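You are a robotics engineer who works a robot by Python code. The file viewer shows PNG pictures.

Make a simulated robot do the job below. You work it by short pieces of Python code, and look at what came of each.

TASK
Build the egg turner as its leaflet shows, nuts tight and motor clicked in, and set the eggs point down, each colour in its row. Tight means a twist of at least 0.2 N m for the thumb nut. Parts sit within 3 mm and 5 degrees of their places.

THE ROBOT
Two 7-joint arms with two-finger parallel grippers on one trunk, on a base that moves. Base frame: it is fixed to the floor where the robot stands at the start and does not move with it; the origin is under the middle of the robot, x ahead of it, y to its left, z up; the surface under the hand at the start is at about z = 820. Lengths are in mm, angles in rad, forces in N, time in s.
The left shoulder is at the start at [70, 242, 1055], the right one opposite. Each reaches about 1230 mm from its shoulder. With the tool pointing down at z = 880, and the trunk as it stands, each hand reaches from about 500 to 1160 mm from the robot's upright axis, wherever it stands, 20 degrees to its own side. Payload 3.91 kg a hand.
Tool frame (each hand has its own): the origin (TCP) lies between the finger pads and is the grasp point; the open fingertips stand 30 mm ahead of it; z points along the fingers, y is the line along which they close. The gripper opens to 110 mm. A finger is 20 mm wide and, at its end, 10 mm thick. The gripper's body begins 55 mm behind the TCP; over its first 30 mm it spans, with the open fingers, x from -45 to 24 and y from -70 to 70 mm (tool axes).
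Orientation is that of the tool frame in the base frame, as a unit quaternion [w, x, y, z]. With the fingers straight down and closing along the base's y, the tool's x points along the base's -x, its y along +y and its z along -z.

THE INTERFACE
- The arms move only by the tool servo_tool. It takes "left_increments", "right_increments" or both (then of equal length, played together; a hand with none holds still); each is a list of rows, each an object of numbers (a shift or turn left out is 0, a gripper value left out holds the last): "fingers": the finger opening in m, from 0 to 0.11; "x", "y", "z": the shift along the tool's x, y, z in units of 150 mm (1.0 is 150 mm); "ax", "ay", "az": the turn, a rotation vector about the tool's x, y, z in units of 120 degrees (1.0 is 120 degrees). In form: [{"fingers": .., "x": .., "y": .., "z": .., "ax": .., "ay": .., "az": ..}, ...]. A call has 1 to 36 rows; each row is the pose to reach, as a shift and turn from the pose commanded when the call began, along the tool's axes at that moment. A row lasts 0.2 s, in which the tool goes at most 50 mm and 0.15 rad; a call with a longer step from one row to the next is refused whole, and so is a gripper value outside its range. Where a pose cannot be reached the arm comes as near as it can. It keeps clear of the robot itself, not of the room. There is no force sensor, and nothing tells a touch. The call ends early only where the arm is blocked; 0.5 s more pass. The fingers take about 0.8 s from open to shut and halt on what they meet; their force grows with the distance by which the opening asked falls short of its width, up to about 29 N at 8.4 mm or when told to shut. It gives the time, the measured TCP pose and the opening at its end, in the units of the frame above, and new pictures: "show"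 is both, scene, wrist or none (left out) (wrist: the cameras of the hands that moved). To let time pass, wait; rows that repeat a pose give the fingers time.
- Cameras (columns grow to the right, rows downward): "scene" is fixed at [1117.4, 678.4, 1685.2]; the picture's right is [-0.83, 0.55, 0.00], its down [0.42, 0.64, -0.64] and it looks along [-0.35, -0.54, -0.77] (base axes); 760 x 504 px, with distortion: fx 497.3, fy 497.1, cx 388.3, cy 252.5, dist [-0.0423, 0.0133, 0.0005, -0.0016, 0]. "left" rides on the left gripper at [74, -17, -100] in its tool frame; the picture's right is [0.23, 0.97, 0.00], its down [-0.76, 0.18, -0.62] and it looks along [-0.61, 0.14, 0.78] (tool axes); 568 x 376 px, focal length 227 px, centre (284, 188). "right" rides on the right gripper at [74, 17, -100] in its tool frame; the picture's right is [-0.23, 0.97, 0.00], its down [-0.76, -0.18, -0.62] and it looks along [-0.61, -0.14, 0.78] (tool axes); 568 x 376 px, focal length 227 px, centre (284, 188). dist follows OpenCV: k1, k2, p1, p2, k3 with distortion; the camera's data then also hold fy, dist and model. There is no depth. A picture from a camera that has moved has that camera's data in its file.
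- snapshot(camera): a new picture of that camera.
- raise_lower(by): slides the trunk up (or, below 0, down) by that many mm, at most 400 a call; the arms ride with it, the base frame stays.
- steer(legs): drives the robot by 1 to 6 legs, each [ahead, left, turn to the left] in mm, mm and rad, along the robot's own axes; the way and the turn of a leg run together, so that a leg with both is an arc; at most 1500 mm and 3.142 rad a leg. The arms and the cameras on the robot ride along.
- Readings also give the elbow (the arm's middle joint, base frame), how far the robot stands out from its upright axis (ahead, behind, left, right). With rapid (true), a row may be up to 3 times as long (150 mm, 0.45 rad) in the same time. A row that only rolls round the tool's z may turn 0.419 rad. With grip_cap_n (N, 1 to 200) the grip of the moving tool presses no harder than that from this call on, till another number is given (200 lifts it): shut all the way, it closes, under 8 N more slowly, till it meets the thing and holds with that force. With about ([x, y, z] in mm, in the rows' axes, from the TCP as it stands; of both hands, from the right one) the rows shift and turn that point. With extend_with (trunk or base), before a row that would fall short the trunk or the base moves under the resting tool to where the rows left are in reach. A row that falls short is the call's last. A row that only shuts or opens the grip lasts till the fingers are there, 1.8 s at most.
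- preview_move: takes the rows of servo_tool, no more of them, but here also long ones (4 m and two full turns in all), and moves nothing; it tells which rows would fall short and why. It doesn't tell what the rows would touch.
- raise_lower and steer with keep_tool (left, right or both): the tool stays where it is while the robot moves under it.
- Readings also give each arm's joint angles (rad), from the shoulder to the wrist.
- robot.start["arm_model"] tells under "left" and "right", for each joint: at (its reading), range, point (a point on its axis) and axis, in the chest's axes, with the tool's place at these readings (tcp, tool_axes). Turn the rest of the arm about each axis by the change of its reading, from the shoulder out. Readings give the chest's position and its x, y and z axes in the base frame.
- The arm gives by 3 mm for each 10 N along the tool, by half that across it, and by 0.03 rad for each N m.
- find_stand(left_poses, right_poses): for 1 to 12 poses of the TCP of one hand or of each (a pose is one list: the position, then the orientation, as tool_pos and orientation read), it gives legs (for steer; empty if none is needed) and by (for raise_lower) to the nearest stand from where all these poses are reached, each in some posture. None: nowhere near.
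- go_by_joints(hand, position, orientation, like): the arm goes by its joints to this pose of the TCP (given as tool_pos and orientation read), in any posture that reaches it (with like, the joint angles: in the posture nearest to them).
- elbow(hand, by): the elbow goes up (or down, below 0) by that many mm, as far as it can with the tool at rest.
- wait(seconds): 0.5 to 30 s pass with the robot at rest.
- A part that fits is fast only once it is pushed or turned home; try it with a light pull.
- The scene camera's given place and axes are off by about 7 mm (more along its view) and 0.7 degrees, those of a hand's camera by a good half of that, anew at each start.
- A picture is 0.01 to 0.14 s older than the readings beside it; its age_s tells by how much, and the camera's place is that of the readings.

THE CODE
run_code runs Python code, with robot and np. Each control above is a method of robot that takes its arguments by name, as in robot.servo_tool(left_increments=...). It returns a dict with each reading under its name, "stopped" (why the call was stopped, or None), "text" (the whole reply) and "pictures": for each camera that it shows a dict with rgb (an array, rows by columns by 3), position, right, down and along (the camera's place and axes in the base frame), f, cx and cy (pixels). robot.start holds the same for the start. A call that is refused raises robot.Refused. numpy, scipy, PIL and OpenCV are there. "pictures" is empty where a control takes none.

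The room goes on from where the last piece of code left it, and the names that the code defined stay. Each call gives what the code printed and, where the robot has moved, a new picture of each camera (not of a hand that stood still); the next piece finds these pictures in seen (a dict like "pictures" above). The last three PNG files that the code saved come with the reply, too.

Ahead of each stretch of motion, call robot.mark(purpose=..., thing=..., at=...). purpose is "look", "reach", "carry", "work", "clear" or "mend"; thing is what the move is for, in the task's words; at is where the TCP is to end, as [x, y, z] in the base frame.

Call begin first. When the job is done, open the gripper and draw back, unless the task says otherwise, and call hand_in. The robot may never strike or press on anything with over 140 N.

Request:
begin()

```text
The code runs in /workdir/runs/start0.
time: 0.0
left_tool_pos: [574.8, 411.7, 1089.7]
left_orientation: [0.0, 0.0, 1.0, 0.0]
left_gripper_width: 110.3
left_joint angles: [-0.18, 2.129, 0.379, 2.124, 2.119, -1.412, 0.668]
left_elbow: [159.1, 695.8, 1342.7]
right_tool_pos: [626.7, -135.5, 1144.0]
right_orientation: [-0.001, 0.0, 1.0, -0.001]
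right_gripper_width: 109.9
right_joint angles: [1.674, 0.707, -1.107, 2.0, -1.262, 2.011, -1.761]
right_elbow: [500.6, -570.0, 1114.7]
trunk travel left (down, up): [-500.0, 440.0]
robot x, y, heading: [0.9, -0.7, -0.002]
stands out: [680.0, 270.0, 796.0, 659.0]
chest position: [8.9, 2.8, 1054.3]
chest axes: [[1.0, 0.0, -0.0077], [0.0, 1.0, -0.0015], [0.0077, 0.0015, 1.0]]
at 0 s; pictures: scene, right, left
```

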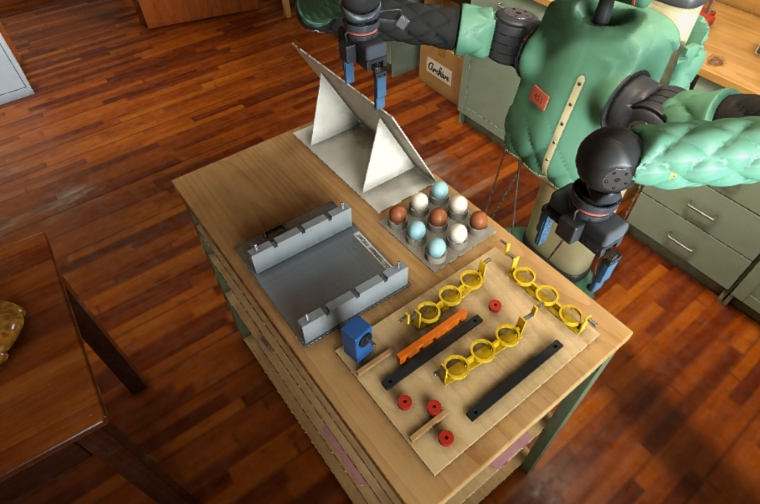

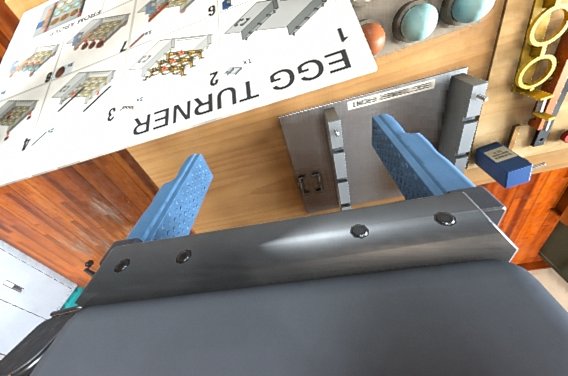

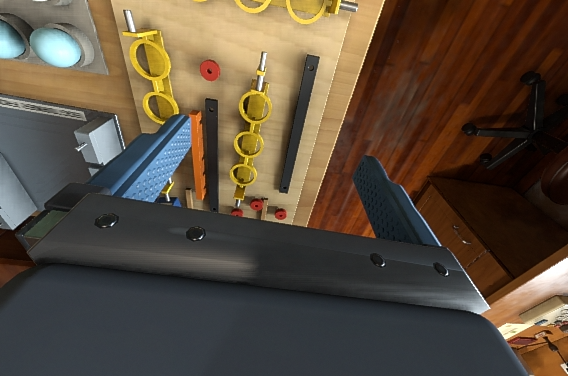

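```python
import numpy as np, cv2, json
from PIL import Image
print(robot.start.keys())
for k,v in robot.start.items():
    if k not in ('pictures','text'): print(k, v)
P=robot.start['pictures']
for k,v in P.items():
    print(k,{a:(b if a!='rgb' else b.shape) for a,b in v.items()})
def up(rgb,name,s=2,box=None,rot=0):
    im=Image.fromarray(np.asarray(rgb).astype(np.uint8))
    if box: im=im.crop(box)
    im=im.resize((int(im.width*s),int(im.height*s)),Image.LANCZOS)
    if rot: im=im.rotate(rot,expand=True)
    im.save(name)
up(P['scene']['rgb'],'s0.png',4,(220,160,640,490))
up(P['right']['rgb'],'r0.png',3,None,180)
up(P['left']['rgb'],'l0.png',3,None,0)
```

```text
dict_keys(['stopped', 'text', 'time', 'left_tool_pos', 'left_orientation', 'left_gripper_width', 'left_joint angles', 'left_elbow', 'right_tool_pos', 'right_orientation', 'right_gripper_width', 'right_joint angles', 'right_elbow', 'trunk travel left (down, up)', 'robot x, y, heading', 'stands out', 'chest position', 'chest axes', 'pictures', 'arm_model'])
stopped None
time 0.0
left_tool_pos [574.8, 411.7, 1089.7]
left_orientation [0.0, 0.0, 1.0, 0.0]
left_gripper_width 110.3
left_joint angles [-0.18, 2.129, 0.379, 2.124, 2.119, -1.412, 0.668]
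left_elbow [159.1, 695.8, 1342.7]
right_tool_pos [626.7, -135.5, 1144.0]
right_orientation [-0.001, 0.0, 1.0, -0.001]
right_gripper_width 109.9
right_joint angles [1.674, 0.707, -1.107, 2.0, -1.262, 2.011, -1.761]
right_elbow [500.6, -570.0, 1114.7]
trunk travel left (down, up) [-500.0, 440.0]
robot x, y, heading [0.9, -0.7, -0.002]
stands out [680.0, 270.0, 796.0, 659.0]
chest position [8.9, 2.8, 1054.3]
chest axes [[1.0, 0.0, -0.0077], [0.0, 1.0, -0.0015], [0.0077, 0.0015, 1.0]]
arm_model {'left': {'at': [-0.17942, 2.13, 0.37926, 2.12372, 2.119, -1.41284, 0.66933], 'range': [[-1.15192, 2.96706], [-0.40143, 2.56563], [-2.56563, 2.56563], [0.03491, 2.51327], [-2.86234, 2.86234], [-2.00713, 2.00713], [-3.00197, 3.00197]], 'point': [[61.9, 154.2, 1.4], [61.9, 240.9, 1.6], [76.6, 378.3, 86.6], [146.9, 691.6, 290.6], [292.7, 616.7, 286.5], [556.5, 408.9, 236.5], [557.3, 409.0, 181.5]], 'axis': [[0.0, -1.0, -0.0015], [0.9853, 0.0003, -0.1708], [-0.0906, -0.8469, -0.524], [0.2303, 0.4941, -0.8383], [-0.7769, 0.6121, 0.1474], [-0.6201, -0.7844, -0.011], [-0.0147, -0.0024, 0.9999]], 'slides': [False, False, False, False, False, False, False], 'tcp': [559.2, 409.4, 46.5], 'tool_axes': [[-0.9999, -0.0002, -0.0147], [-0.0002, 1.0, 0.0024], [0.0147, 0.0024, -0.9999]]}, 'right': {'at': [1.67325, 0.70668, -1.10602, 1.99962, -1.26222, 2.01027, -1.76104], 'range': [[-1.15192, 2.96706], [-0.40143, 2.56563], [-2.56563, 2.56563], [0.03491, 2.51327], [-2.86234, 2.86234], [-2.00713, 2.00713], [-3.00197, 3.00197]], 'point': [[61.9, -157.5, 1.0], [61.9, -244.1, 0.8], [184.5, -349.5, 14.2], [490.3, -570.1, 64.4], [550.4, -439.8, 143.8], [606.6, -138.5, 289.7], [607.4, -138.4, 234.7]], 'axis': [[0.0, -1.0, -0.0015], [0.1099, 0.0015, -0.9939], [0.7559, -0.6494, 0.0826], [-0.3875, -0.3422, 0.856],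 [0.1656, 0.8876, 0.4298], [-0.9817, 0.1898, -0.0138], [0.0144, 0.002, -0.9999]], 'slides': [False, False, False, False, False, False, False], 'tcp': [609.4, -138.1, 99.7], 'tool_axes': [[-0.9999, 0.0006, -0.0144], [0.0006, 1.0, 0.0021], [0.0144, 0.002, -0.9999]]}}
scene {'position': array([1117.4,  678.4, 1685.2]), 'right': array([-0.8341,  0.5516,  0.    ]), 'down': array([ 0.4222,  0.6384, -0.6435]), 'along': array([-0.355 , -0.5367, -0.7654]), 'f': 497.3, 'cx': 388.3, 'cy': 252.5, 'fy': 497.1, 'dist': array([-0.0423,  0.0133,  0.0005, -0.0016,  0.    ]), 'model': 'radial', 'age_s': 0.11, 'rgb': (504, 760, 3)}
right {'position': array([ 554.2, -116.1, 1245.3]), 'right': array([ 2.304e-01,  9.731e-01, -6.000e-04]), 'down': array([ 0.7625, -0.1801,  0.6215]), 'along': array([ 0.6047, -0.1437, -0.7834]), 'f': 227.0, 'cx': 284.0, 'cy': 188.0, 'age_s': 0.038, 'rgb': (376, 568, 3)}
left {'position': array([ 502.1,  393.8, 1190.1]), 'right': array([-0.2268,  0.9739, -0.001 ]), 'down': array([0.7613, 0.178 , 0.6234]), 'along': array([ 0.6073,  0.1407, -0.7819]), 'f': 227.0, 'cx': 284.0, 'cy': 188.0, 'age_s': 0.053, 'rgb': (376, 568, 3)}
at 0 s; pictures: s0.png, r0.png, l0.png
```

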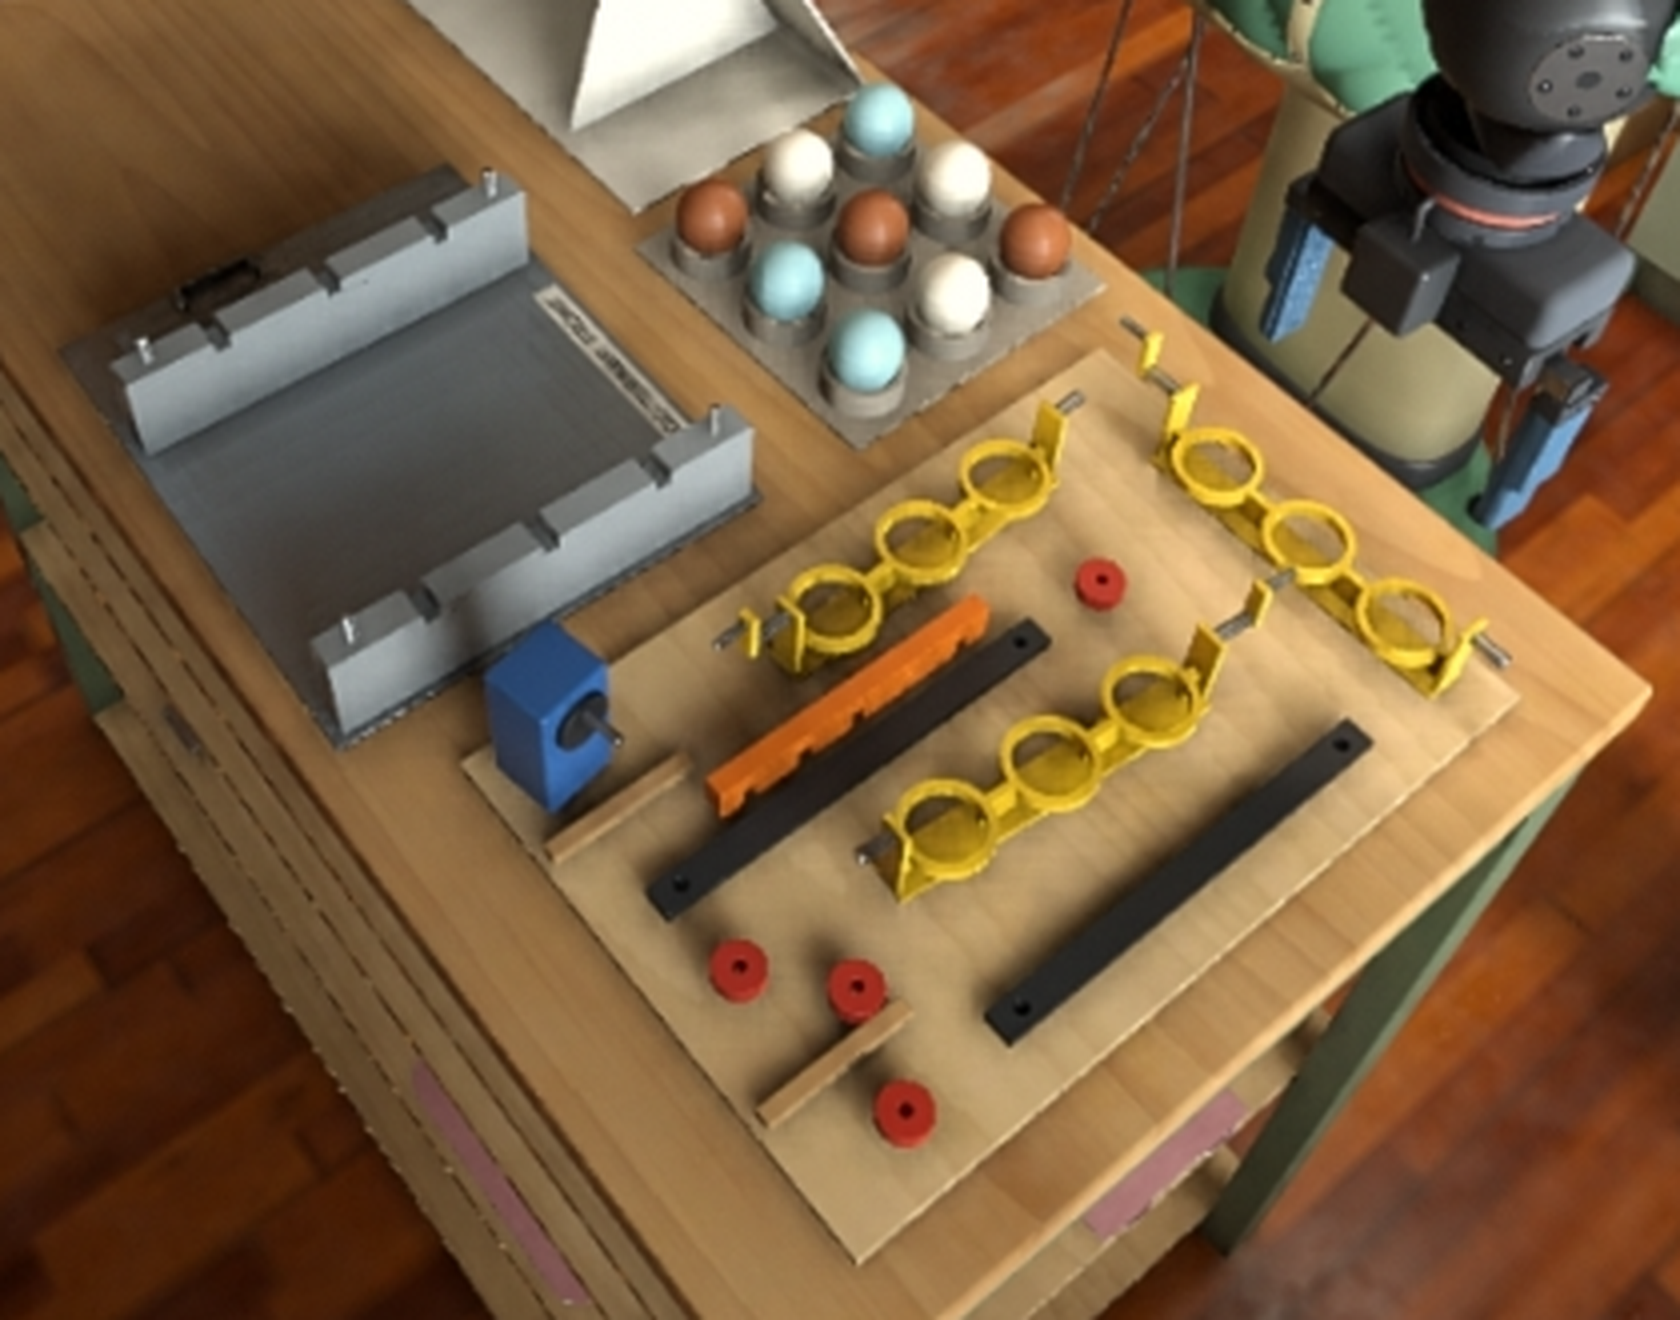

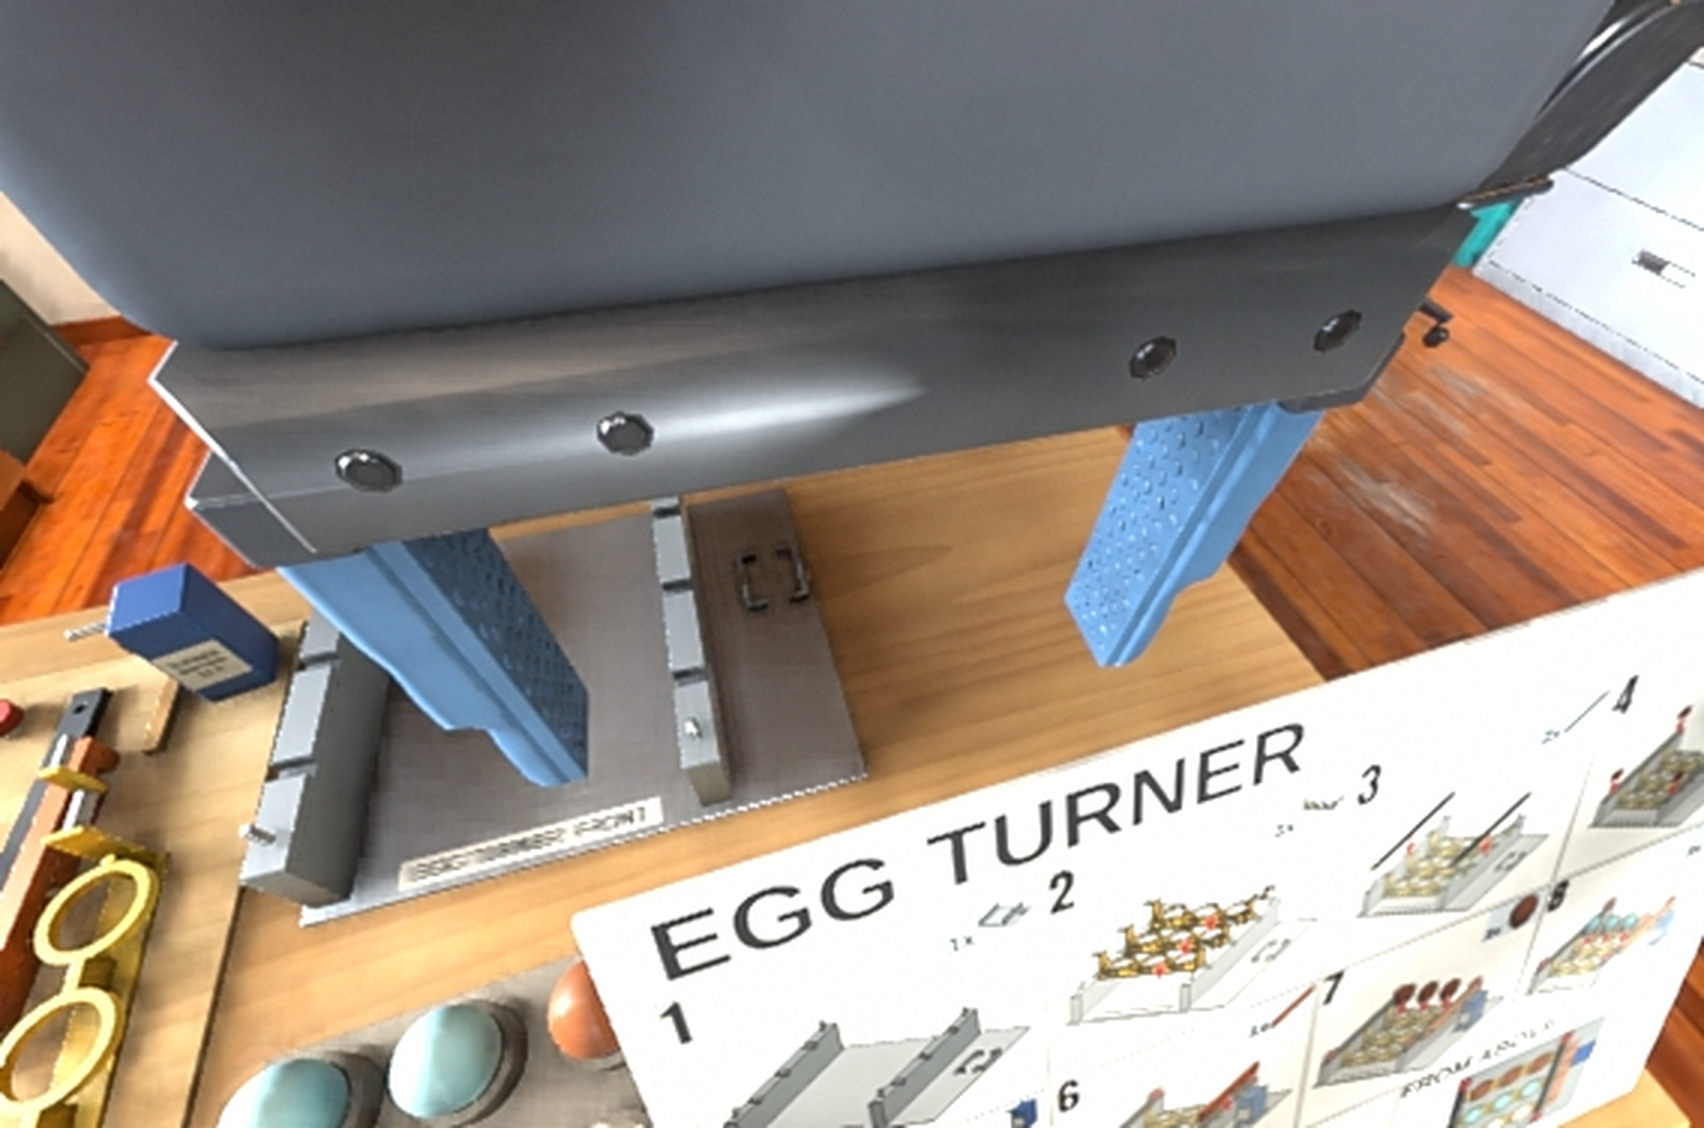

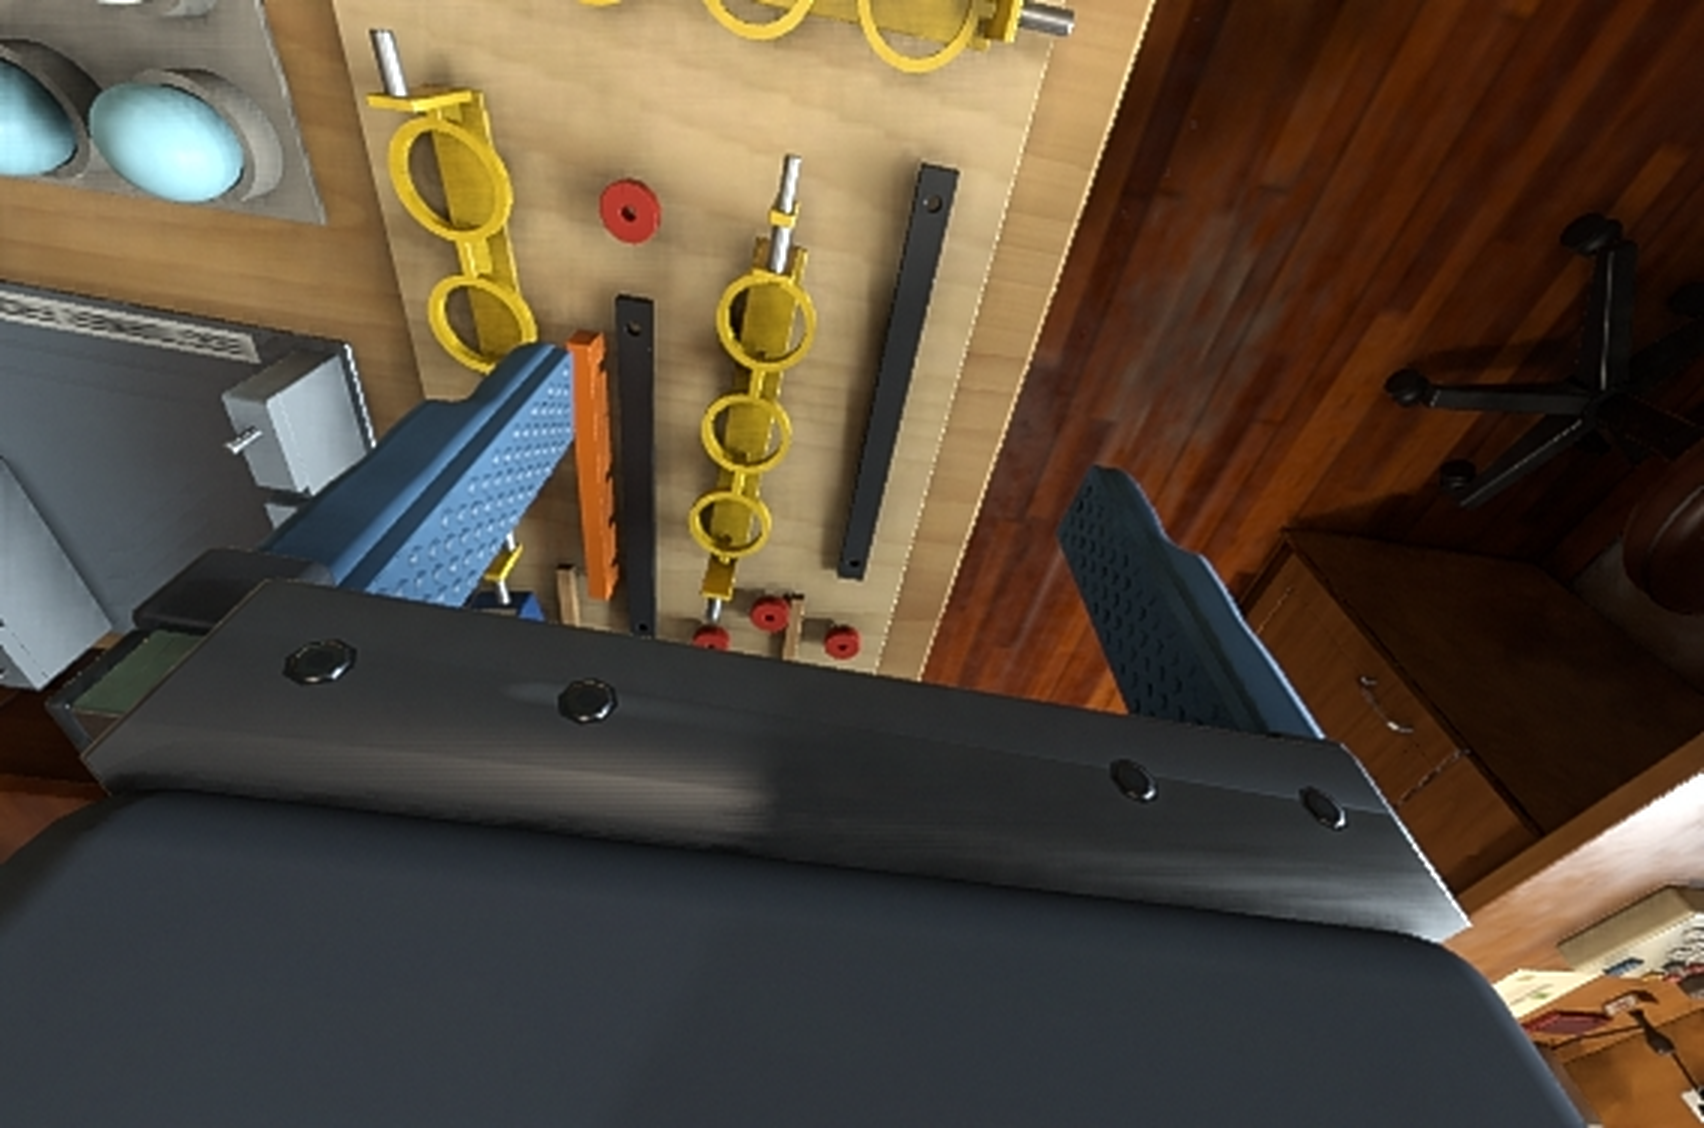

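```python
from scipy.spatial.transform import Rotation as Rot, Slerp
from scipy.optimize import least_squares
np.set_printoptions(precision=2,suppress=True,linewidth=160)
def camR(c):
    M=np.array([c['right'],c['down'],c['along']],float).T
    U,S,Vt=np.linalg.svd(M); return U@Vt
def K_(c): return np.array([[c['f'],0,c['cx']],[0,c.get('fy',c['f']),c['cy']],[0,0,1.]])
def proj(c,X):
    X=np.atleast_2d(np.array(X,float)); Y=(X-np.array(c['position']))@camR(c)
    d=np.array(c.get('dist',np.zeros(5)),float)
    x=Y[:,0]/Y[:,2]; y=Y[:,1]/Y[:,2]; r2=x*x+y*y
    k=1+d[0]*r2+d[1]*r2**2+d[4]*r2**3
    xd=x*k+2*d[2]*x*y+d[3]*(r2+2*x*x); yd=y*k+d[2]*(r2+2*y*y)+2*d[3]*x*y
    return np.c_[c['f']*xd+c['cx'],c.get('fy',c['f'])*yd+c['cy']]
def ray(c,uv):
    p=cv2.undistortPoints(np.array([[uv]],float),K_(c),np.array(c.get('dist',np.zeros(5)),float))[0,0]
    d=camR(c)@np.array([p[0],p[1],1]); return d/np.linalg.norm(d)
def onz(c,uv,z):
    d=ray(c,uv); o=np.array(c['position'],float); return o+d*(z-o[2])/d[2]
def tri(obs):
    A=np.zeros((3,3)); b=np.zeros(3)
    for c,uv in obs:
        d=ray(c,uv); M=np.eye(3)-np.outer(d,d); A+=M; b+=M@np.array(c['position'])
    X=np.linalg.solve(A,b); return X,[np.round(proj(c,X)[0]-uv,1) for c,uv in obs]
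S0,R0,L0=P['scene'],P['right'],P['left']
def s4(u,v): return (220+u/4-.5,160+v/4-.5)
def r3(u,v): return (568-u/3-.5,376-v/3-.5)
def l3(u,v): return (u/3-.5,v/3-.5)
print('leaflet top corner',tri([(S0,(383,112)),(R0,r3(575,915))]))
for uv in [(294,132),(379,213),(434,181),(173,180),(633,332),(410,505)]: print(uv,onz(S0,uv,820))
print('stud NR',tri([(S0,s4(489,173)),(R0,r3(692,722))]))
print('stud NL',tri([(S0,s4(716,408)),(R0,r3(245,830)),(L0,l3(230,447))]))
print('nut',tri([(S0,s4(1102,579)),(L0,l3(629,213))]))
print('hole',tri([(S0,s4(1341,745)),(L0,l3(934,203))]))
print('hole',tri([(S0,s4(1021,1008)),(L0,l3(853,564))]))
print('hole',tri([(S0,s4(1021,642)),(L0,l3(634,327))]))
print('hole',tri([(S0,s4(681,885)),(L0,l3(643,627))]))
for uv in [(135,452),(339,745),(762,497),(60,350),(450,165)]: print(uv,onz(S0,s4(*uv),824))
up(S0['rgb'],'s1.png',6,(270,20,470,230))
```

```text
leaflet top corner (array([ 615.12,  -71.59, 1072.89]), [array([7.7, 0.4]), array([-13. ,  23.3])])
(294, 132) [ 692.33 -454.14  820.  ]
(379, 213) [665.63 -45.73 820.  ]
(434, 181) [483.77 -64.92 820.  ]
(173, 180) [1048.2  -444.87  820.  ]
(633, 332) [418.37 520.68 820.  ]
(410, 505) [978.75 532.49 820.  ]
stud NR (array([747.41, -69.17, 877.88]), [array([1.7, 0.5]), array([-1.3,  2.1])])
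stud NL (array([732.23, 146.58, 893.21]), [array([ 3.3, -5.4]), array([-6.9,  3.6]), array([10.8,  3.2])])
nut (array([600.67, 303.72, 807.87]), [array([-1.4, -1.4]), array([ 2.9, -0.1])])
hole (array([563.24, 449.59, 802.38]), [array([0.1, 0.1]), array([-0.2,  0.1])])
hole (array([791.38, 464.32, 814.04]), [array([-1.8, -1.3]), array([ 1.8, -0.3])])
hole (array([660.19, 307.95, 804.48]), [array([-1.7, -1.8]), array([ 3. , -0.2])])
hole (array([885.64, 325.59, 814.21]), [array([-2.2, -2.8]), array([ 3. , -0.5])])
(135, 452) [996.52 -41.05 824.  ]
(339, 745) [986.72 182.75 824.  ]
(762, 497) [727.5  173.45 824.  ]
(60, 350) [1002.57 -133.54  824.  ]
(450, 165) [ 741.88 -142.56  824.  ]
at 0 s; pictures: s1.png
```

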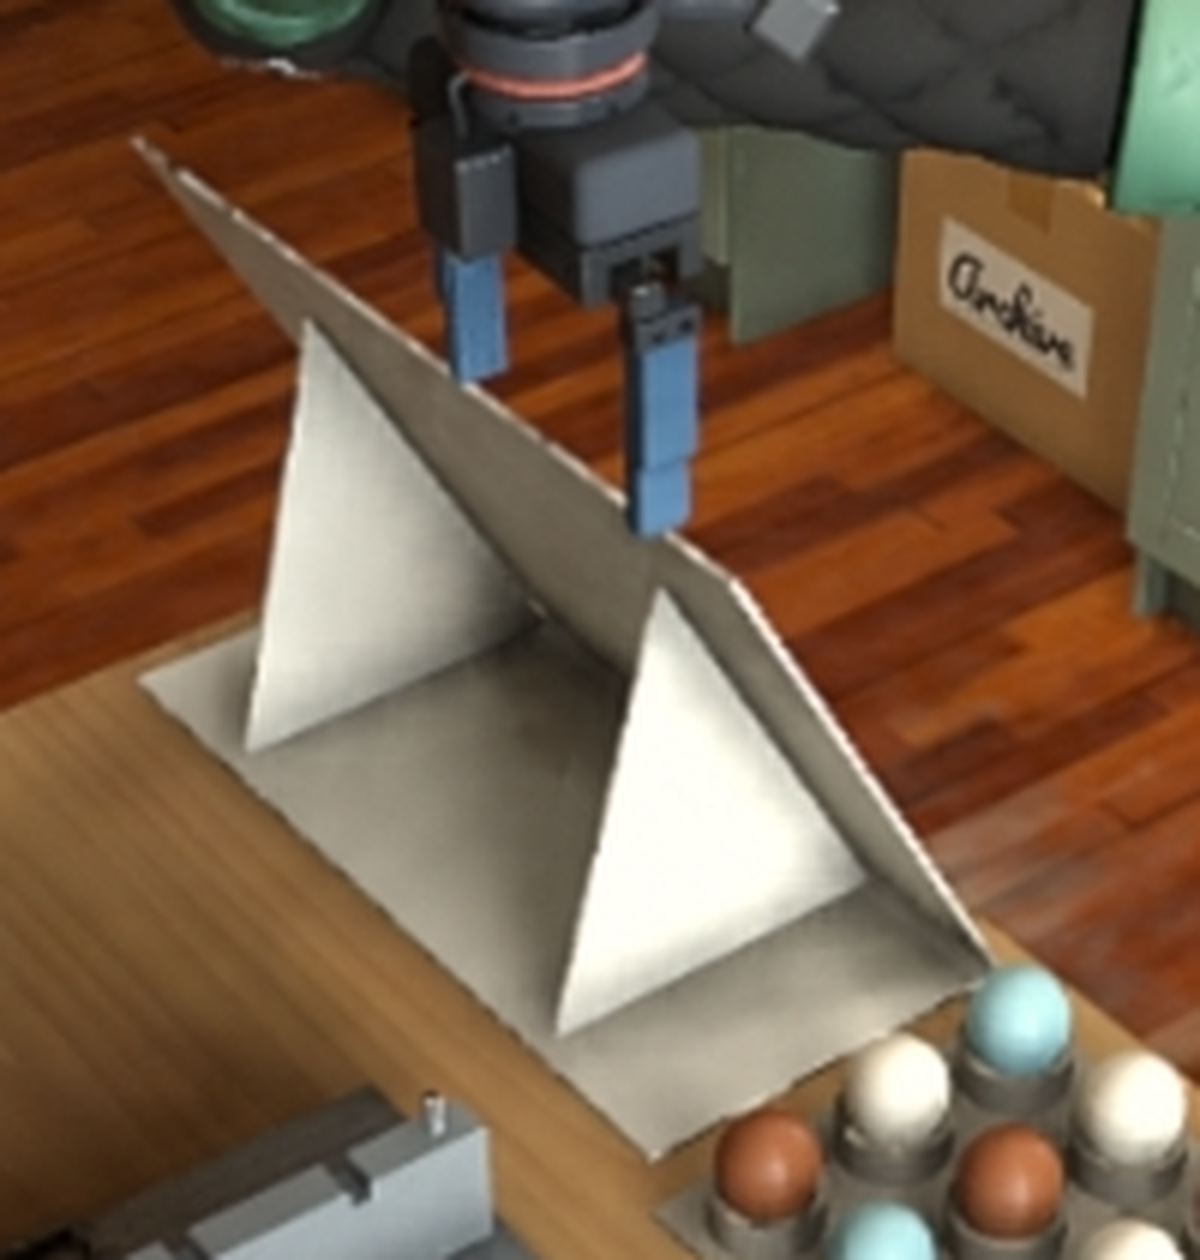

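```python
TL,res=tri([(S0,(392.3,116.6)),(R0,r3(575,915))]); print(TL,res)
TR=onz(S0,(292,43),TL[2]); print(TR)
BL=onz(S0,(435,181),818); print(BL)
ex=(TR-TL)/np.linalg.norm(TR-TL); ey=BL-TL; ey-=ex*(ex@ey); H=np.linalg.norm(ey); ey/=H
print(ex,ey,H,np.linalg.norm(TR-TL),np.cross(ex,ey))
def rect(c,O,ex,ey,w,h,s=3,interp=cv2.INTER_CUBIC):
    xs,ys=np.meshgrid((np.arange(int(w*s))+.5)/s,(np.arange(int(h*s))+.5)/s)
    X=np.array(O,float)+xs.reshape(-1,1)*np.array(ex)+ys.reshape(-1,1)*np.array(ey)
    uv=proj(c,X).astype(np.float32)
    return cv2.remap(np.asarray(c['rgb']).astype(np.uint8),uv[:,0].reshape(xs.shape),uv[:,1].reshape(xs.shape),interp)
Image.fromarray(rect(R0,TL-10*ex-10*ey,ex,ey,440,320,3.5)).save('lf0.png')

def q2R(q): return Rot.from_quat([q[1],q[2],q[3],q[0]]).as_matrix()
def R2q(R):
    q=Rot.from_matrix(R).as_quat(); return [float(q[3]),float(q[0]),float(q[1]),float(q[2])]
RD=np.diag([-1.,1,-1])
def Rz(d): return Rot.from_euler('z',d,degrees=True).as_matrix()
def Ry(d): return Rot.from_euler('y',d,degrees=True).as_matrix()
def Rx(d): return Rot.from_euler('x',d,degrees=True).as_matrix()
last=robot.start
def meas(h,r=None):
    r=r or last
    return np.array(r[h+'_tool_pos'],float),q2R(r[h+'_orientation'])
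cmd={h:meas(h) for h in ('left','right')}
fing={'left':110.,'right':110.}
def plan(h,wps,v=45.,w=0.135,blend=30.,ease=True,start=None):
    """wps: list of (p,R,fingers[,speed]); returns list of (p,R,f) rows along a rounded path"""
    p0,R0_=start[:2] if start else cmd[h]; f0=start[2] if start else fing[h]
    ps=[np.array(p0,float)];Rs=[R0_];fs=[f0];vs=[]
    for wp in wps:
        ps.append(ps[-1] if wp[0] is None else np.array(wp[0],float)); Rs.append(Rs[-1] if wp[1] is None else wp[1]); fs.append(fs[-1] if len(wp)<3 or wp[2] is None else wp[2]); vs.append(wp[3] if len(wp)>3 else v)
    T=[0]
    for i in range(1,len(ps)):
        rv=Rot.from_matrix(Rs[i-1].T@Rs[i]).as_rotvec()
        T.append(T[-1]+max(np.linalg.norm(ps[i]-ps[i-1])/vs[i-1],np.linalg.norm(rv)/w,abs(fs[i]-fs[i-1])/30,1e-3))
    T=np.array(T); sl=Slerp(T,Rot.from_matrix(np.array(Rs))); ps=np.array(ps)
    tot=T[-1]
    if ease and tot>2:
        n=int(np.ceil(tot+1.2)); wts=np.ones(n); wts[0]=.45; wts[-1]=.35
        ts=np.cumsum(wts)/wts.sum()*tot
    else:
        n=int(np.ceil(tot-1e-9)); ts=np.arange(1,n+1)/n*tot
    ts=np.minimum(ts,tot)
    return [(np.array([np.interp(t,T,ps[:,k]) for k in range(3)]),sl(t).as_matrix(),float(np.interp(t,T,fs))) for t in ts]
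def torows(h,seq,base=None):
    p0,R0_=base or cmd[h]; rows=[]
    for p,R,f in seq:
        d=R0_.T@(p-p0)/150.; a=Rot.from_matrix(R0_.T@R).as_rotvec()/np.radians(120)
        rows.append(dict(x=float(d[0]),y=float(d[1]),z=float(d[2]),ax=float(a[0]),ay=float(a[1]),az=float(a[2]),fingers=float(np.clip(f/1000,0,.11))))
    return rows
LOG=[]
def report(h):
    p,R=meas(h); e=Rot.from_matrix(R@cmd[h][1].T).as_rotvec()
    print(h,'pos',p,'err',p-cmd[h][0],'rot err deg',np.degrees(e),'w',last[h+'_gripper_width'],'q',np.round(last[h+'_joint angles'],2),'t',last['time'])
def play(seqs,show='none',quiet=False,**kw):
    global last
    n=max(len(s) for s in seqs.values())
    seqs={h:list(s)+[s[-1]]*(n-len(s)) for h,s in seqs.items()}
    i=0
    while i<n:
        j=min(n,i+36)
        a={h+'_increments':torows(h,s[i:j]) for h,s in seqs.items()}
        if j==n and show!='none': a['show']=show
        r=robot.servo_tool(**a,**kw); last=r; LOG.append(r['text'])
        for h,s in seqs.items(): cmd[h]=(s[j-1][0].copy(),s[j-1][1].copy()); fing[h]=s[j-1][2]
        if r['stopped']:
            print('STOPPED',r['stopped']); print(r['text'])
            for h in seqs: report(h); cmd[h]=meas(h)
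            raise RuntimeError('stopped')
        i=j
    if not quiet:
        for h in seqs: report(h)
    return r
def go(h,wps,show='none',v=45.,w=0.135,quiet=False,**kw):
    return play({h:plan(h,wps,v,w)},show,quiet,**kw)
def prev(h,wps):
    seq=[];p,R=cmd[h]
    for wp in wps:
        p=p if wp[0] is None else np.array(wp[0],float); R=R if wp[1] is None else wp[1]; seq.append((p,R,fing[h]))
    r=robot.preview_move(**{h+'_increments':torows(h,seq)}); print(r['text']); return r
Rl=Ry(-42)@RD; print(Rl)
prev('right',[((560,-180,1150),Ry(-12)@RD),((440,-265,1040),Rl)])
```

```text
[ 608.96  -63.46 1064.36] [array([2.9, 0.2]), array([-5.1,  8.7])]
[ 647.96 -477.46 1064.36]
[480.14 -65.21 818.  ]
[ 0.09 -1.    0.  ] [-0.46 -0.04 -0.89] 277.8180752375092 415.8315619768562 [ 0.88  0.08 -0.46]
[[-0.74  0.    0.67]
 [ 0.    1.    0.  ]
 [-0.67  0.   -0.74]]
right hand would fall short: row 2 (row 2: joint 4 at its end (1 is at the shoulder); short by 86.0 mm and 0.262 rad; the last pose is in reach with the trunk moved by -200.0 mm; with extend_with the robot looks for a place from which the rows are in reach)
at 0 s; pictures: scene, lf0.png
```

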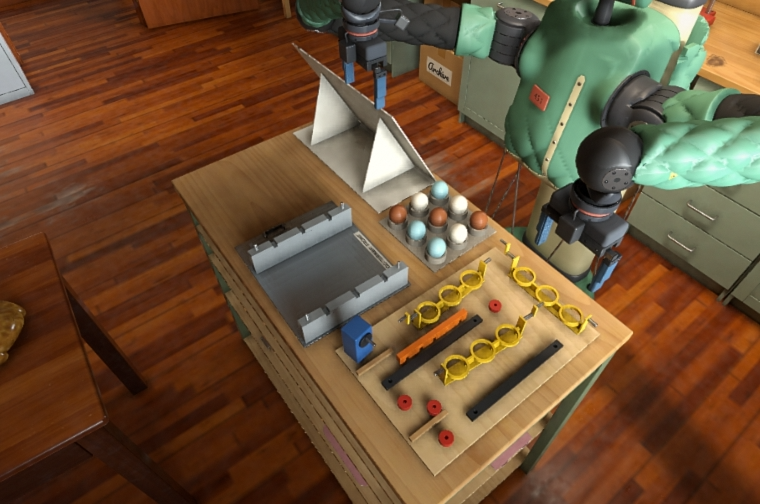

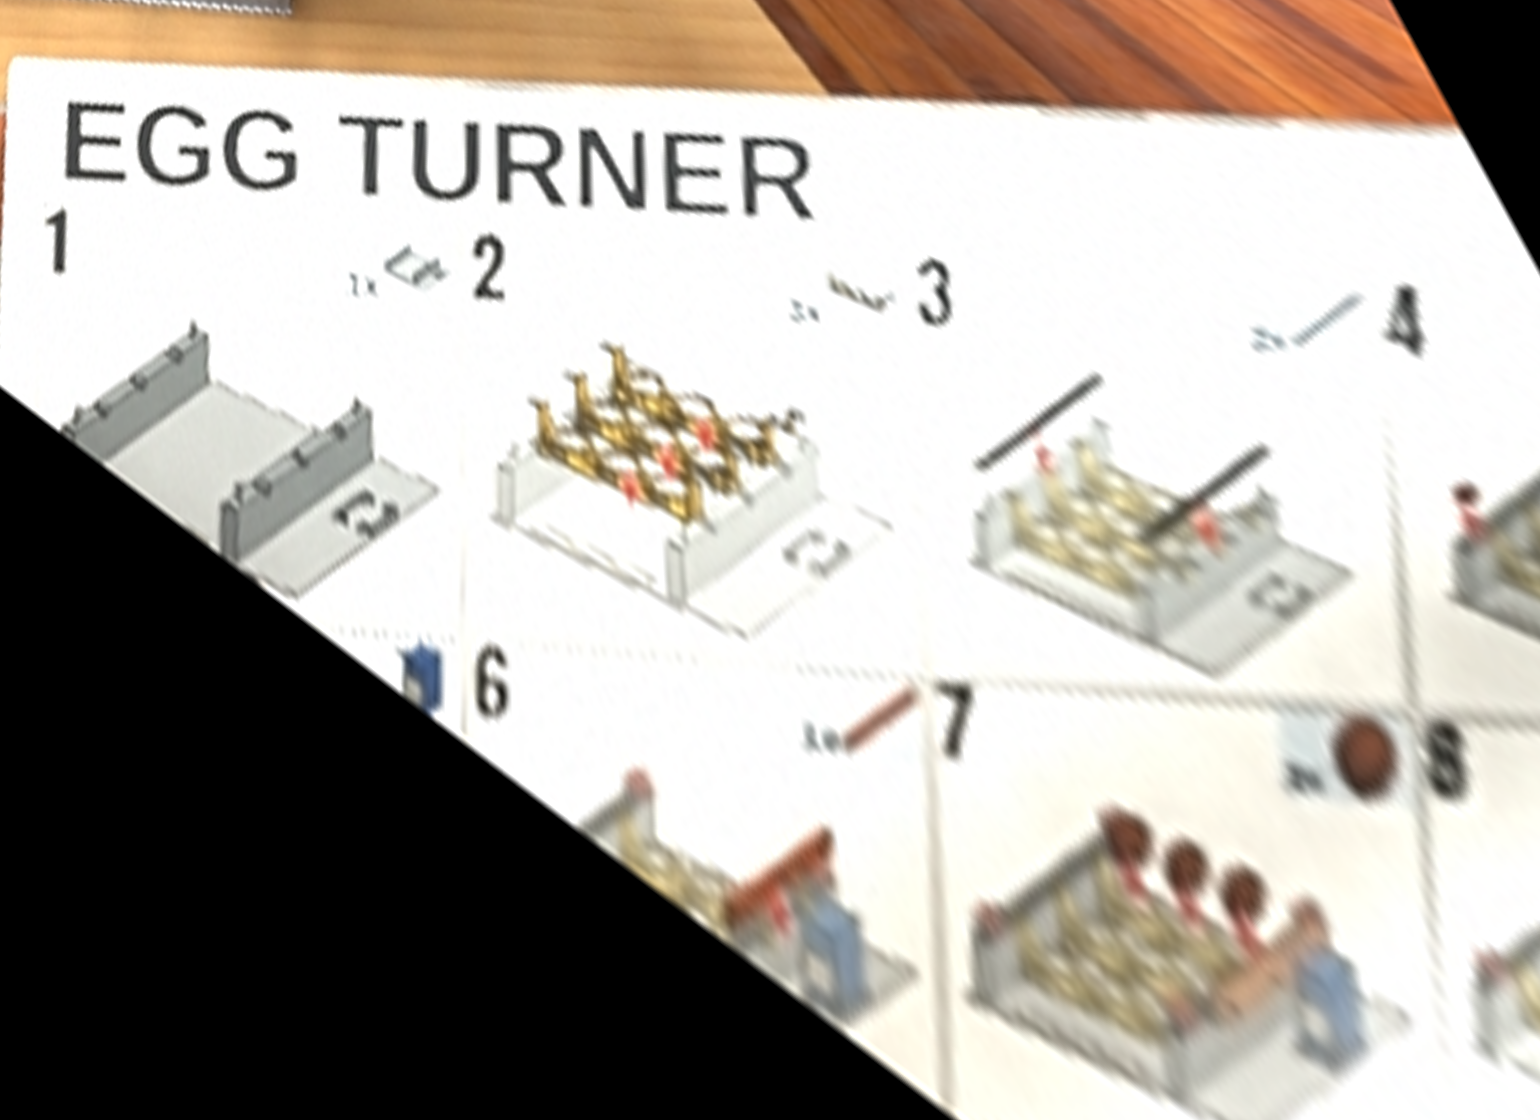

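```python
AM=robot.start['arm_model']
def chest(r=None):
    r=r or last
    return np.array(r['chest position'],float),np.array(r['chest axes'],float).T
def fk(h,q,r=None,pts=False):
    m=AM[h]; R=np.eye(3); t=np.zeros(3); J=[]
    for i in range(7):
        a=np.array(m['axis'][i]); a=a/np.linalg.norm(a); p=np.array(m['point'][i])
        J.append((R@p+t,R@a))
        Ri=Rot.from_rotvec(a*(q[i]-m['at'][i])).as_matrix()
        t=R@(p-Ri@p)+t; R=R@Ri
    c,C=chest(r)
    p=C@(R@np.array(m['tcp'])+t)+c; Rt=C@R@np.array(m['tool_axes']).T
    if pts: return p,Rt,[(C@a+c,C@b) for a,b in J]
    return p,Rt
for h in ('left','right'): print(fk(h,last[h+'_joint angles']))
def ik(h,p,R,q0,it=60,r=None):
    q=np.array(q0,float); lo,hi=np.array(AM[h]['range']).T
    for k in range(it):
        pp,RR,J=fk(h,q,r,True)
        e=np.r_[(p-pp)/300,Rot.from_matrix(R@RR.T).as_rotvec()]
        if np.linalg.norm(e)<2e-4: break
        Jm=np.array([np.r_[np.cross(a,pp-o)/300,a] for o,a in J]).T
        mid=(lo+hi)/2; u=(q-mid)/((hi-lo)/2); W=np.diag(np.maximum(1-u**4,.02))
        dq=W@Jm.T@np.linalg.solve(Jm@W@Jm.T+1e-4*np.eye(6),e)
        dq*=min(1,.2/np.abs(dq).max()); q=np.clip(q+dq,lo,hi)
    return q,np.linalg.norm(e)
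CAM={'left':dict(p=np.array([74,-17,-100.]),R=None),'right':dict(p=np.array([74,17,-100.]),R=None)}
for h in CAM:
    p,R=meas(h); c=P[h]; CAM[h]['R']=R.T@camR(c); CAM[h]['p']=R.T@(c['position']-p); print(h,CAM[h])
def vcam(h,p,R):
    Rc=R@CAM[h]['R']; return dict(position=np.array(p)+R@CAM[h]['p'],right=Rc[:,0],down=Rc[:,1],along=Rc[:,2],f=227.,cx=284.,cy=188.)
nL=-np.cross(ex,ey)
Rl=Rz(8)@Ry(-27)@RD; pl=np.array([492,-275,1015.])
c=vcam('right',pl,Rl)
for a,b in [(0,0),(415,0),(0,110),(207,110),(415,110),(0,280),(207,280),(415,280)]: print(a,b,proj(c,TL+a*ex+b*ey))
print('tip clearance',[(pl+Rl@np.array([sx,sy,30])-TL)@nL for sx in(-10,10) for sy in(-65,65)],'body',[(pl+Rl@np.array([-70,sy,-55])-TL)@nL for sy in(-70,70)])
prev('right',[((540,-215,1135),Rz(4)@Ry(-13)@RD),(pl,Rl)])
```

```text
(array([ 568.46,  412.28, 1095.25]), array([[-1.  ,  0.  ,  0.01],
       [ 0.  ,  1.  , -0.  ],
       [-0.01, -0.  , -1.  ]]))
(array([ 618.89, -135.39, 1149.45]), array([[-1.  ,  0.  ,  0.01],
       [ 0.  ,  1.  , -0.  ],
       [-0.01, -0.  , -1.  ]]))
left {'p': array([  72.7,  -17.9, -100.4]), 'R': array([[ 0.23, -0.76, -0.61],
       [ 0.97,  0.18,  0.14],
       [ 0.  , -0.62,  0.78]])}
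right {'p': array([  72.7 ,   19.2 , -101.19]), 'R': array([[-0.23, -0.76, -0.61],
       [ 0.97, -0.18, -0.14],
       [-0.  , -0.62,  0.78]])}
0 0 [[525.28 256.47]]
415 0 [[114.5 306.5]]
0 110 [[510.14 136.97]]
207 110 [[283.19 175.94]]
415 110 [[ 94.17 208.4 ]]
0 280 [[485.34 -58.88]]
207 280 [[253.26   0.28]]
415 280 [[61.18 49.24]]
tip clearance [np.float64(65.19058136827992), np.float64(70.45493578456278), np.float64(76.7793183433021), np.float64(82.04367275958495)] body [np.float64(99.41278758658818), np.float64(105.08209234258517)]
right hand would fall short: row 2 (row 2: joint 4 at its end (1 is at the shoulder); short by 33.0 mm and 0.052 rad; the last pose is in reach with the trunk moved by -100.0 mm; with extend_with the robot looks for a place from which the rows are in reach)
at 0 s; pictures: scene
```

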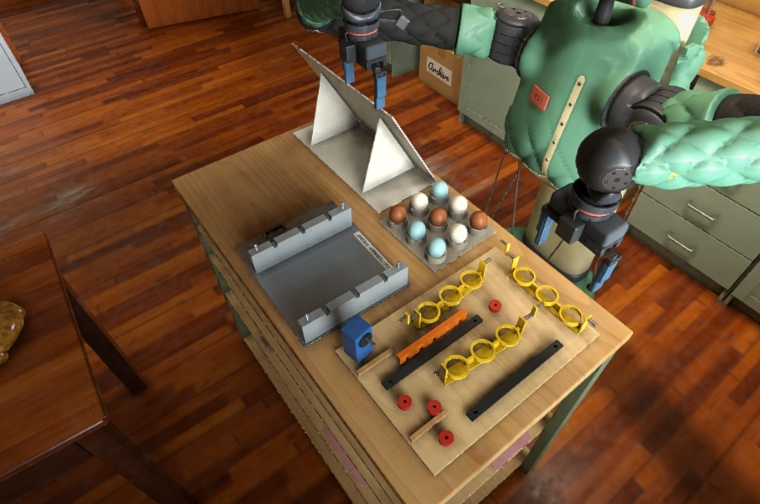

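```python
Rl=Ry(-14)@Rz(14)@RD; pl=np.array([495,-285,1012.])
c=vcam('right',pl,Rl)
for a,b in [(0,0),(415,0),(0,110),(207,110),(415,110),(0,280),(207,280),(415,280)]: print(a,b,proj(c,TL+a*ex+b*ey))
print('tip clearance',[(pl+Rl@np.array([sx,sy,30])-TL)@nL for sx in(-10,10) for sy in(-65,65)],'body',[(pl+Rl@np.array([-70,sy,-55])-TL)@nL for sy in(-70,70)])
wps=[((530,-225,1125),Ry(-8)@Rz(8)@RD),(pl,Rl)]
r=prev('right',wps)
if 'fall short' not in r['text'] or 'no row' in r['text']:
    robot.mark(purpose='look',thing='leaflet',at=pl.tolist())
    r=go('right',wps,show='wrist')
    R1=r['pictures']['right']
    Image.fromarray(rect(R1,TL-10*ex-10*ey,ex,ey,450,320,3.5)).save('lf1.png')
```

```text
0 0 [[549.36 320.1 ]]
415 0 [[ 76.25 324.82]]
0 110 [[520.16 188.31]]
207 110 [[291.9  198.78]]
415 110 [[ 89.39 208.07]]
0 280 [[484.39  26.85]]
207 280 [[285.25  44.9 ]]
415 280 [[105.93  61.15]]
tip clearance [np.float64(61.077966374813805), np.float64(74.00924258401798), np.float64(75.93400921016735), np.float64(88.86528541937146)] body [np.float64(72.28931326619194), np.float64(86.21530302995022)]
every row is in reach
right pos [ 493.4 -283.9 1013.7] err [-1.6  1.1  1.7] rot err deg [ 0.26 -0.1  -0.3 ] w 109.9 q [ 1.72  1.25 -1.33  2.5  -1.47  1.68 -2.13] t 2.9
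at 3 s; pictures: scene, right, lf1.png
```

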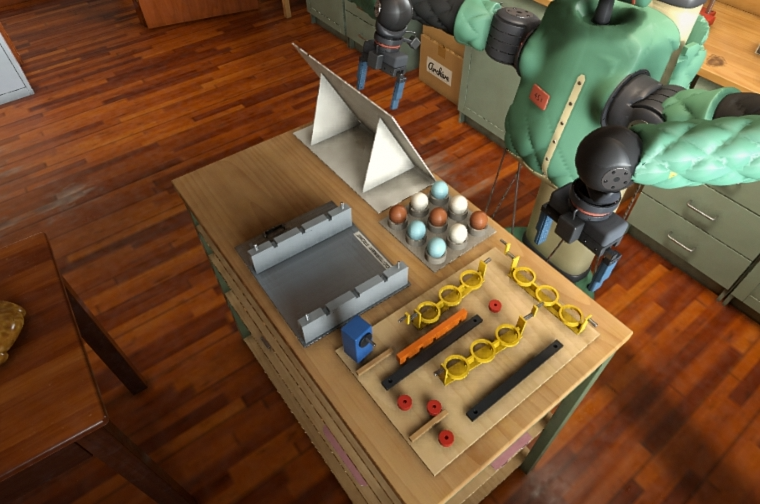

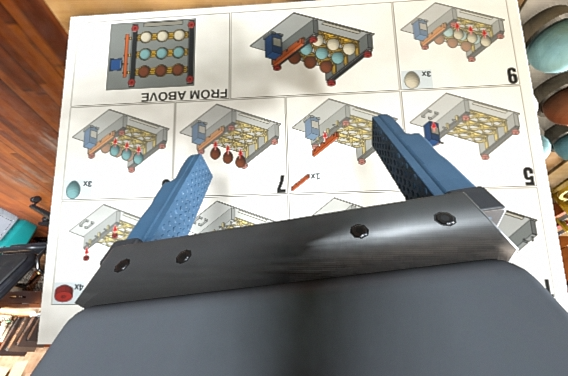

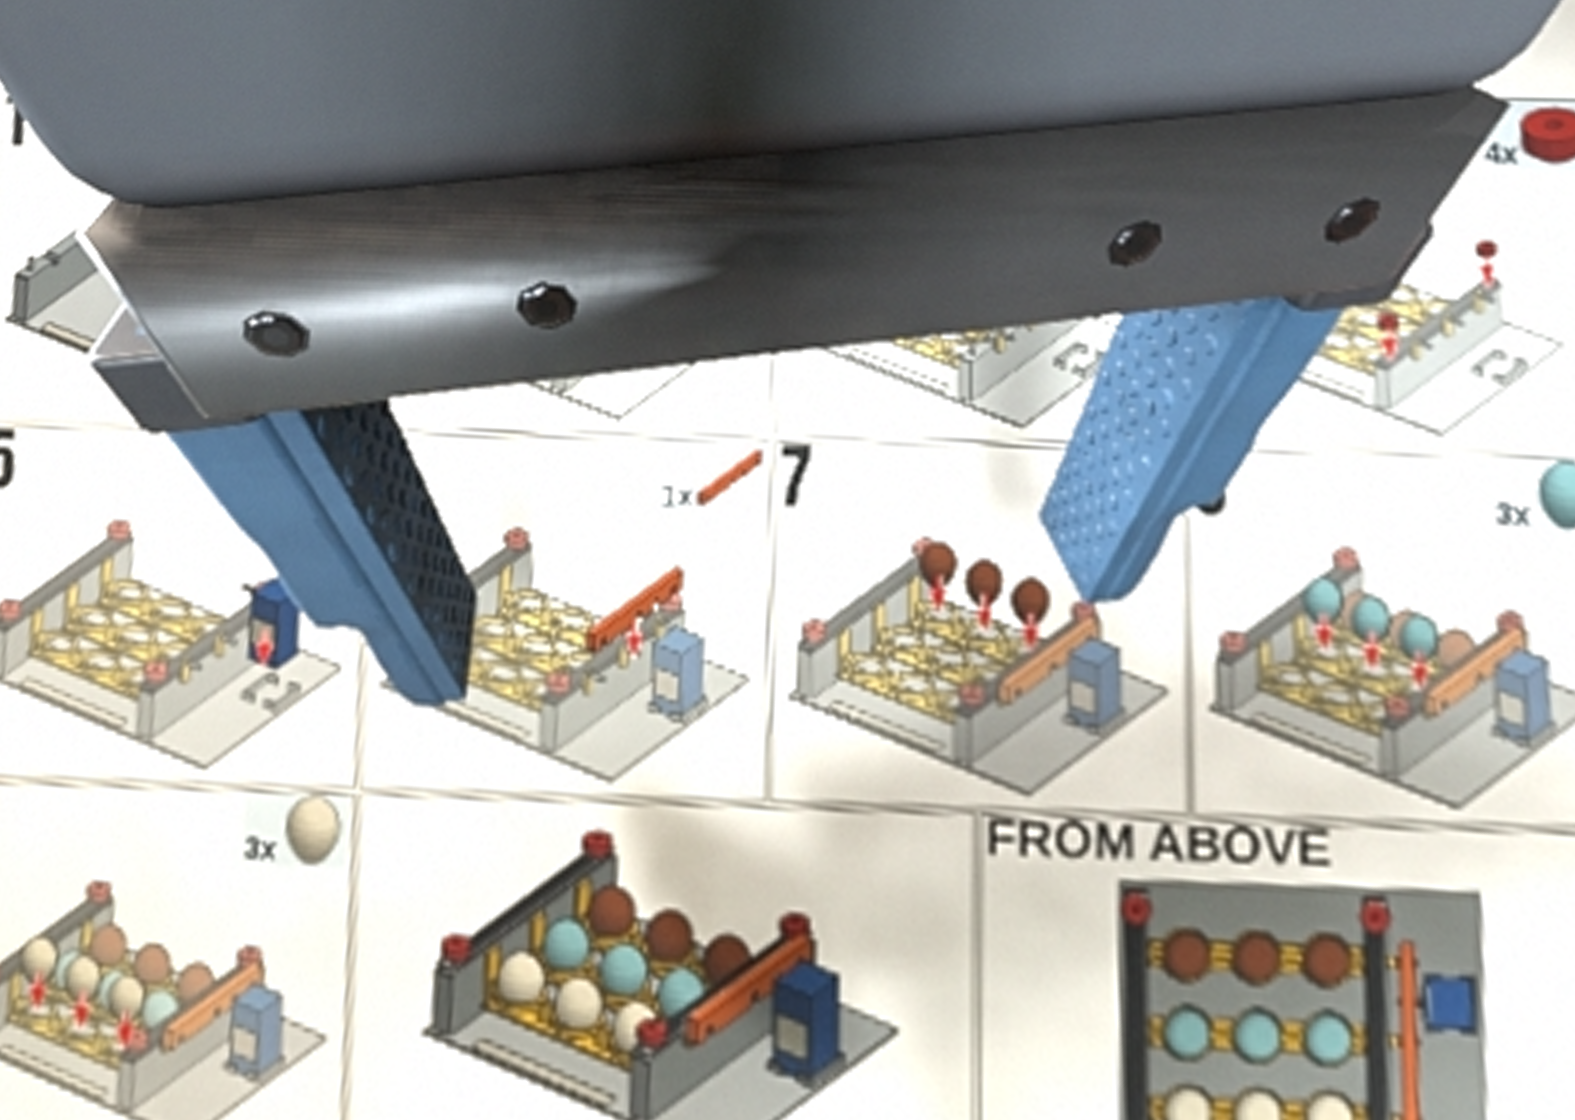

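```python
def snap(cam,n=1):
    ims=[]
    for i in range(n):
        r=robot.snapshot(camera=cam); c=r['pictures'][cam]; ims.append(np.asarray(c['rgb'],float))
    c=dict(c); c['rgb']=np.mean(ims,0).round().astype(np.uint8); return c
R1=snap('right',4)
up(R1['rgb'],'a.png',6,(95,0,385,105),180)
up(R1['rgb'],'b.png',7,(275,85,535,200),180)
up(R1['rgb'],'c.png',7,(55,85,295,270),180)
```

```text
at 3 s; pictures: a.png, b.png, c.png
```

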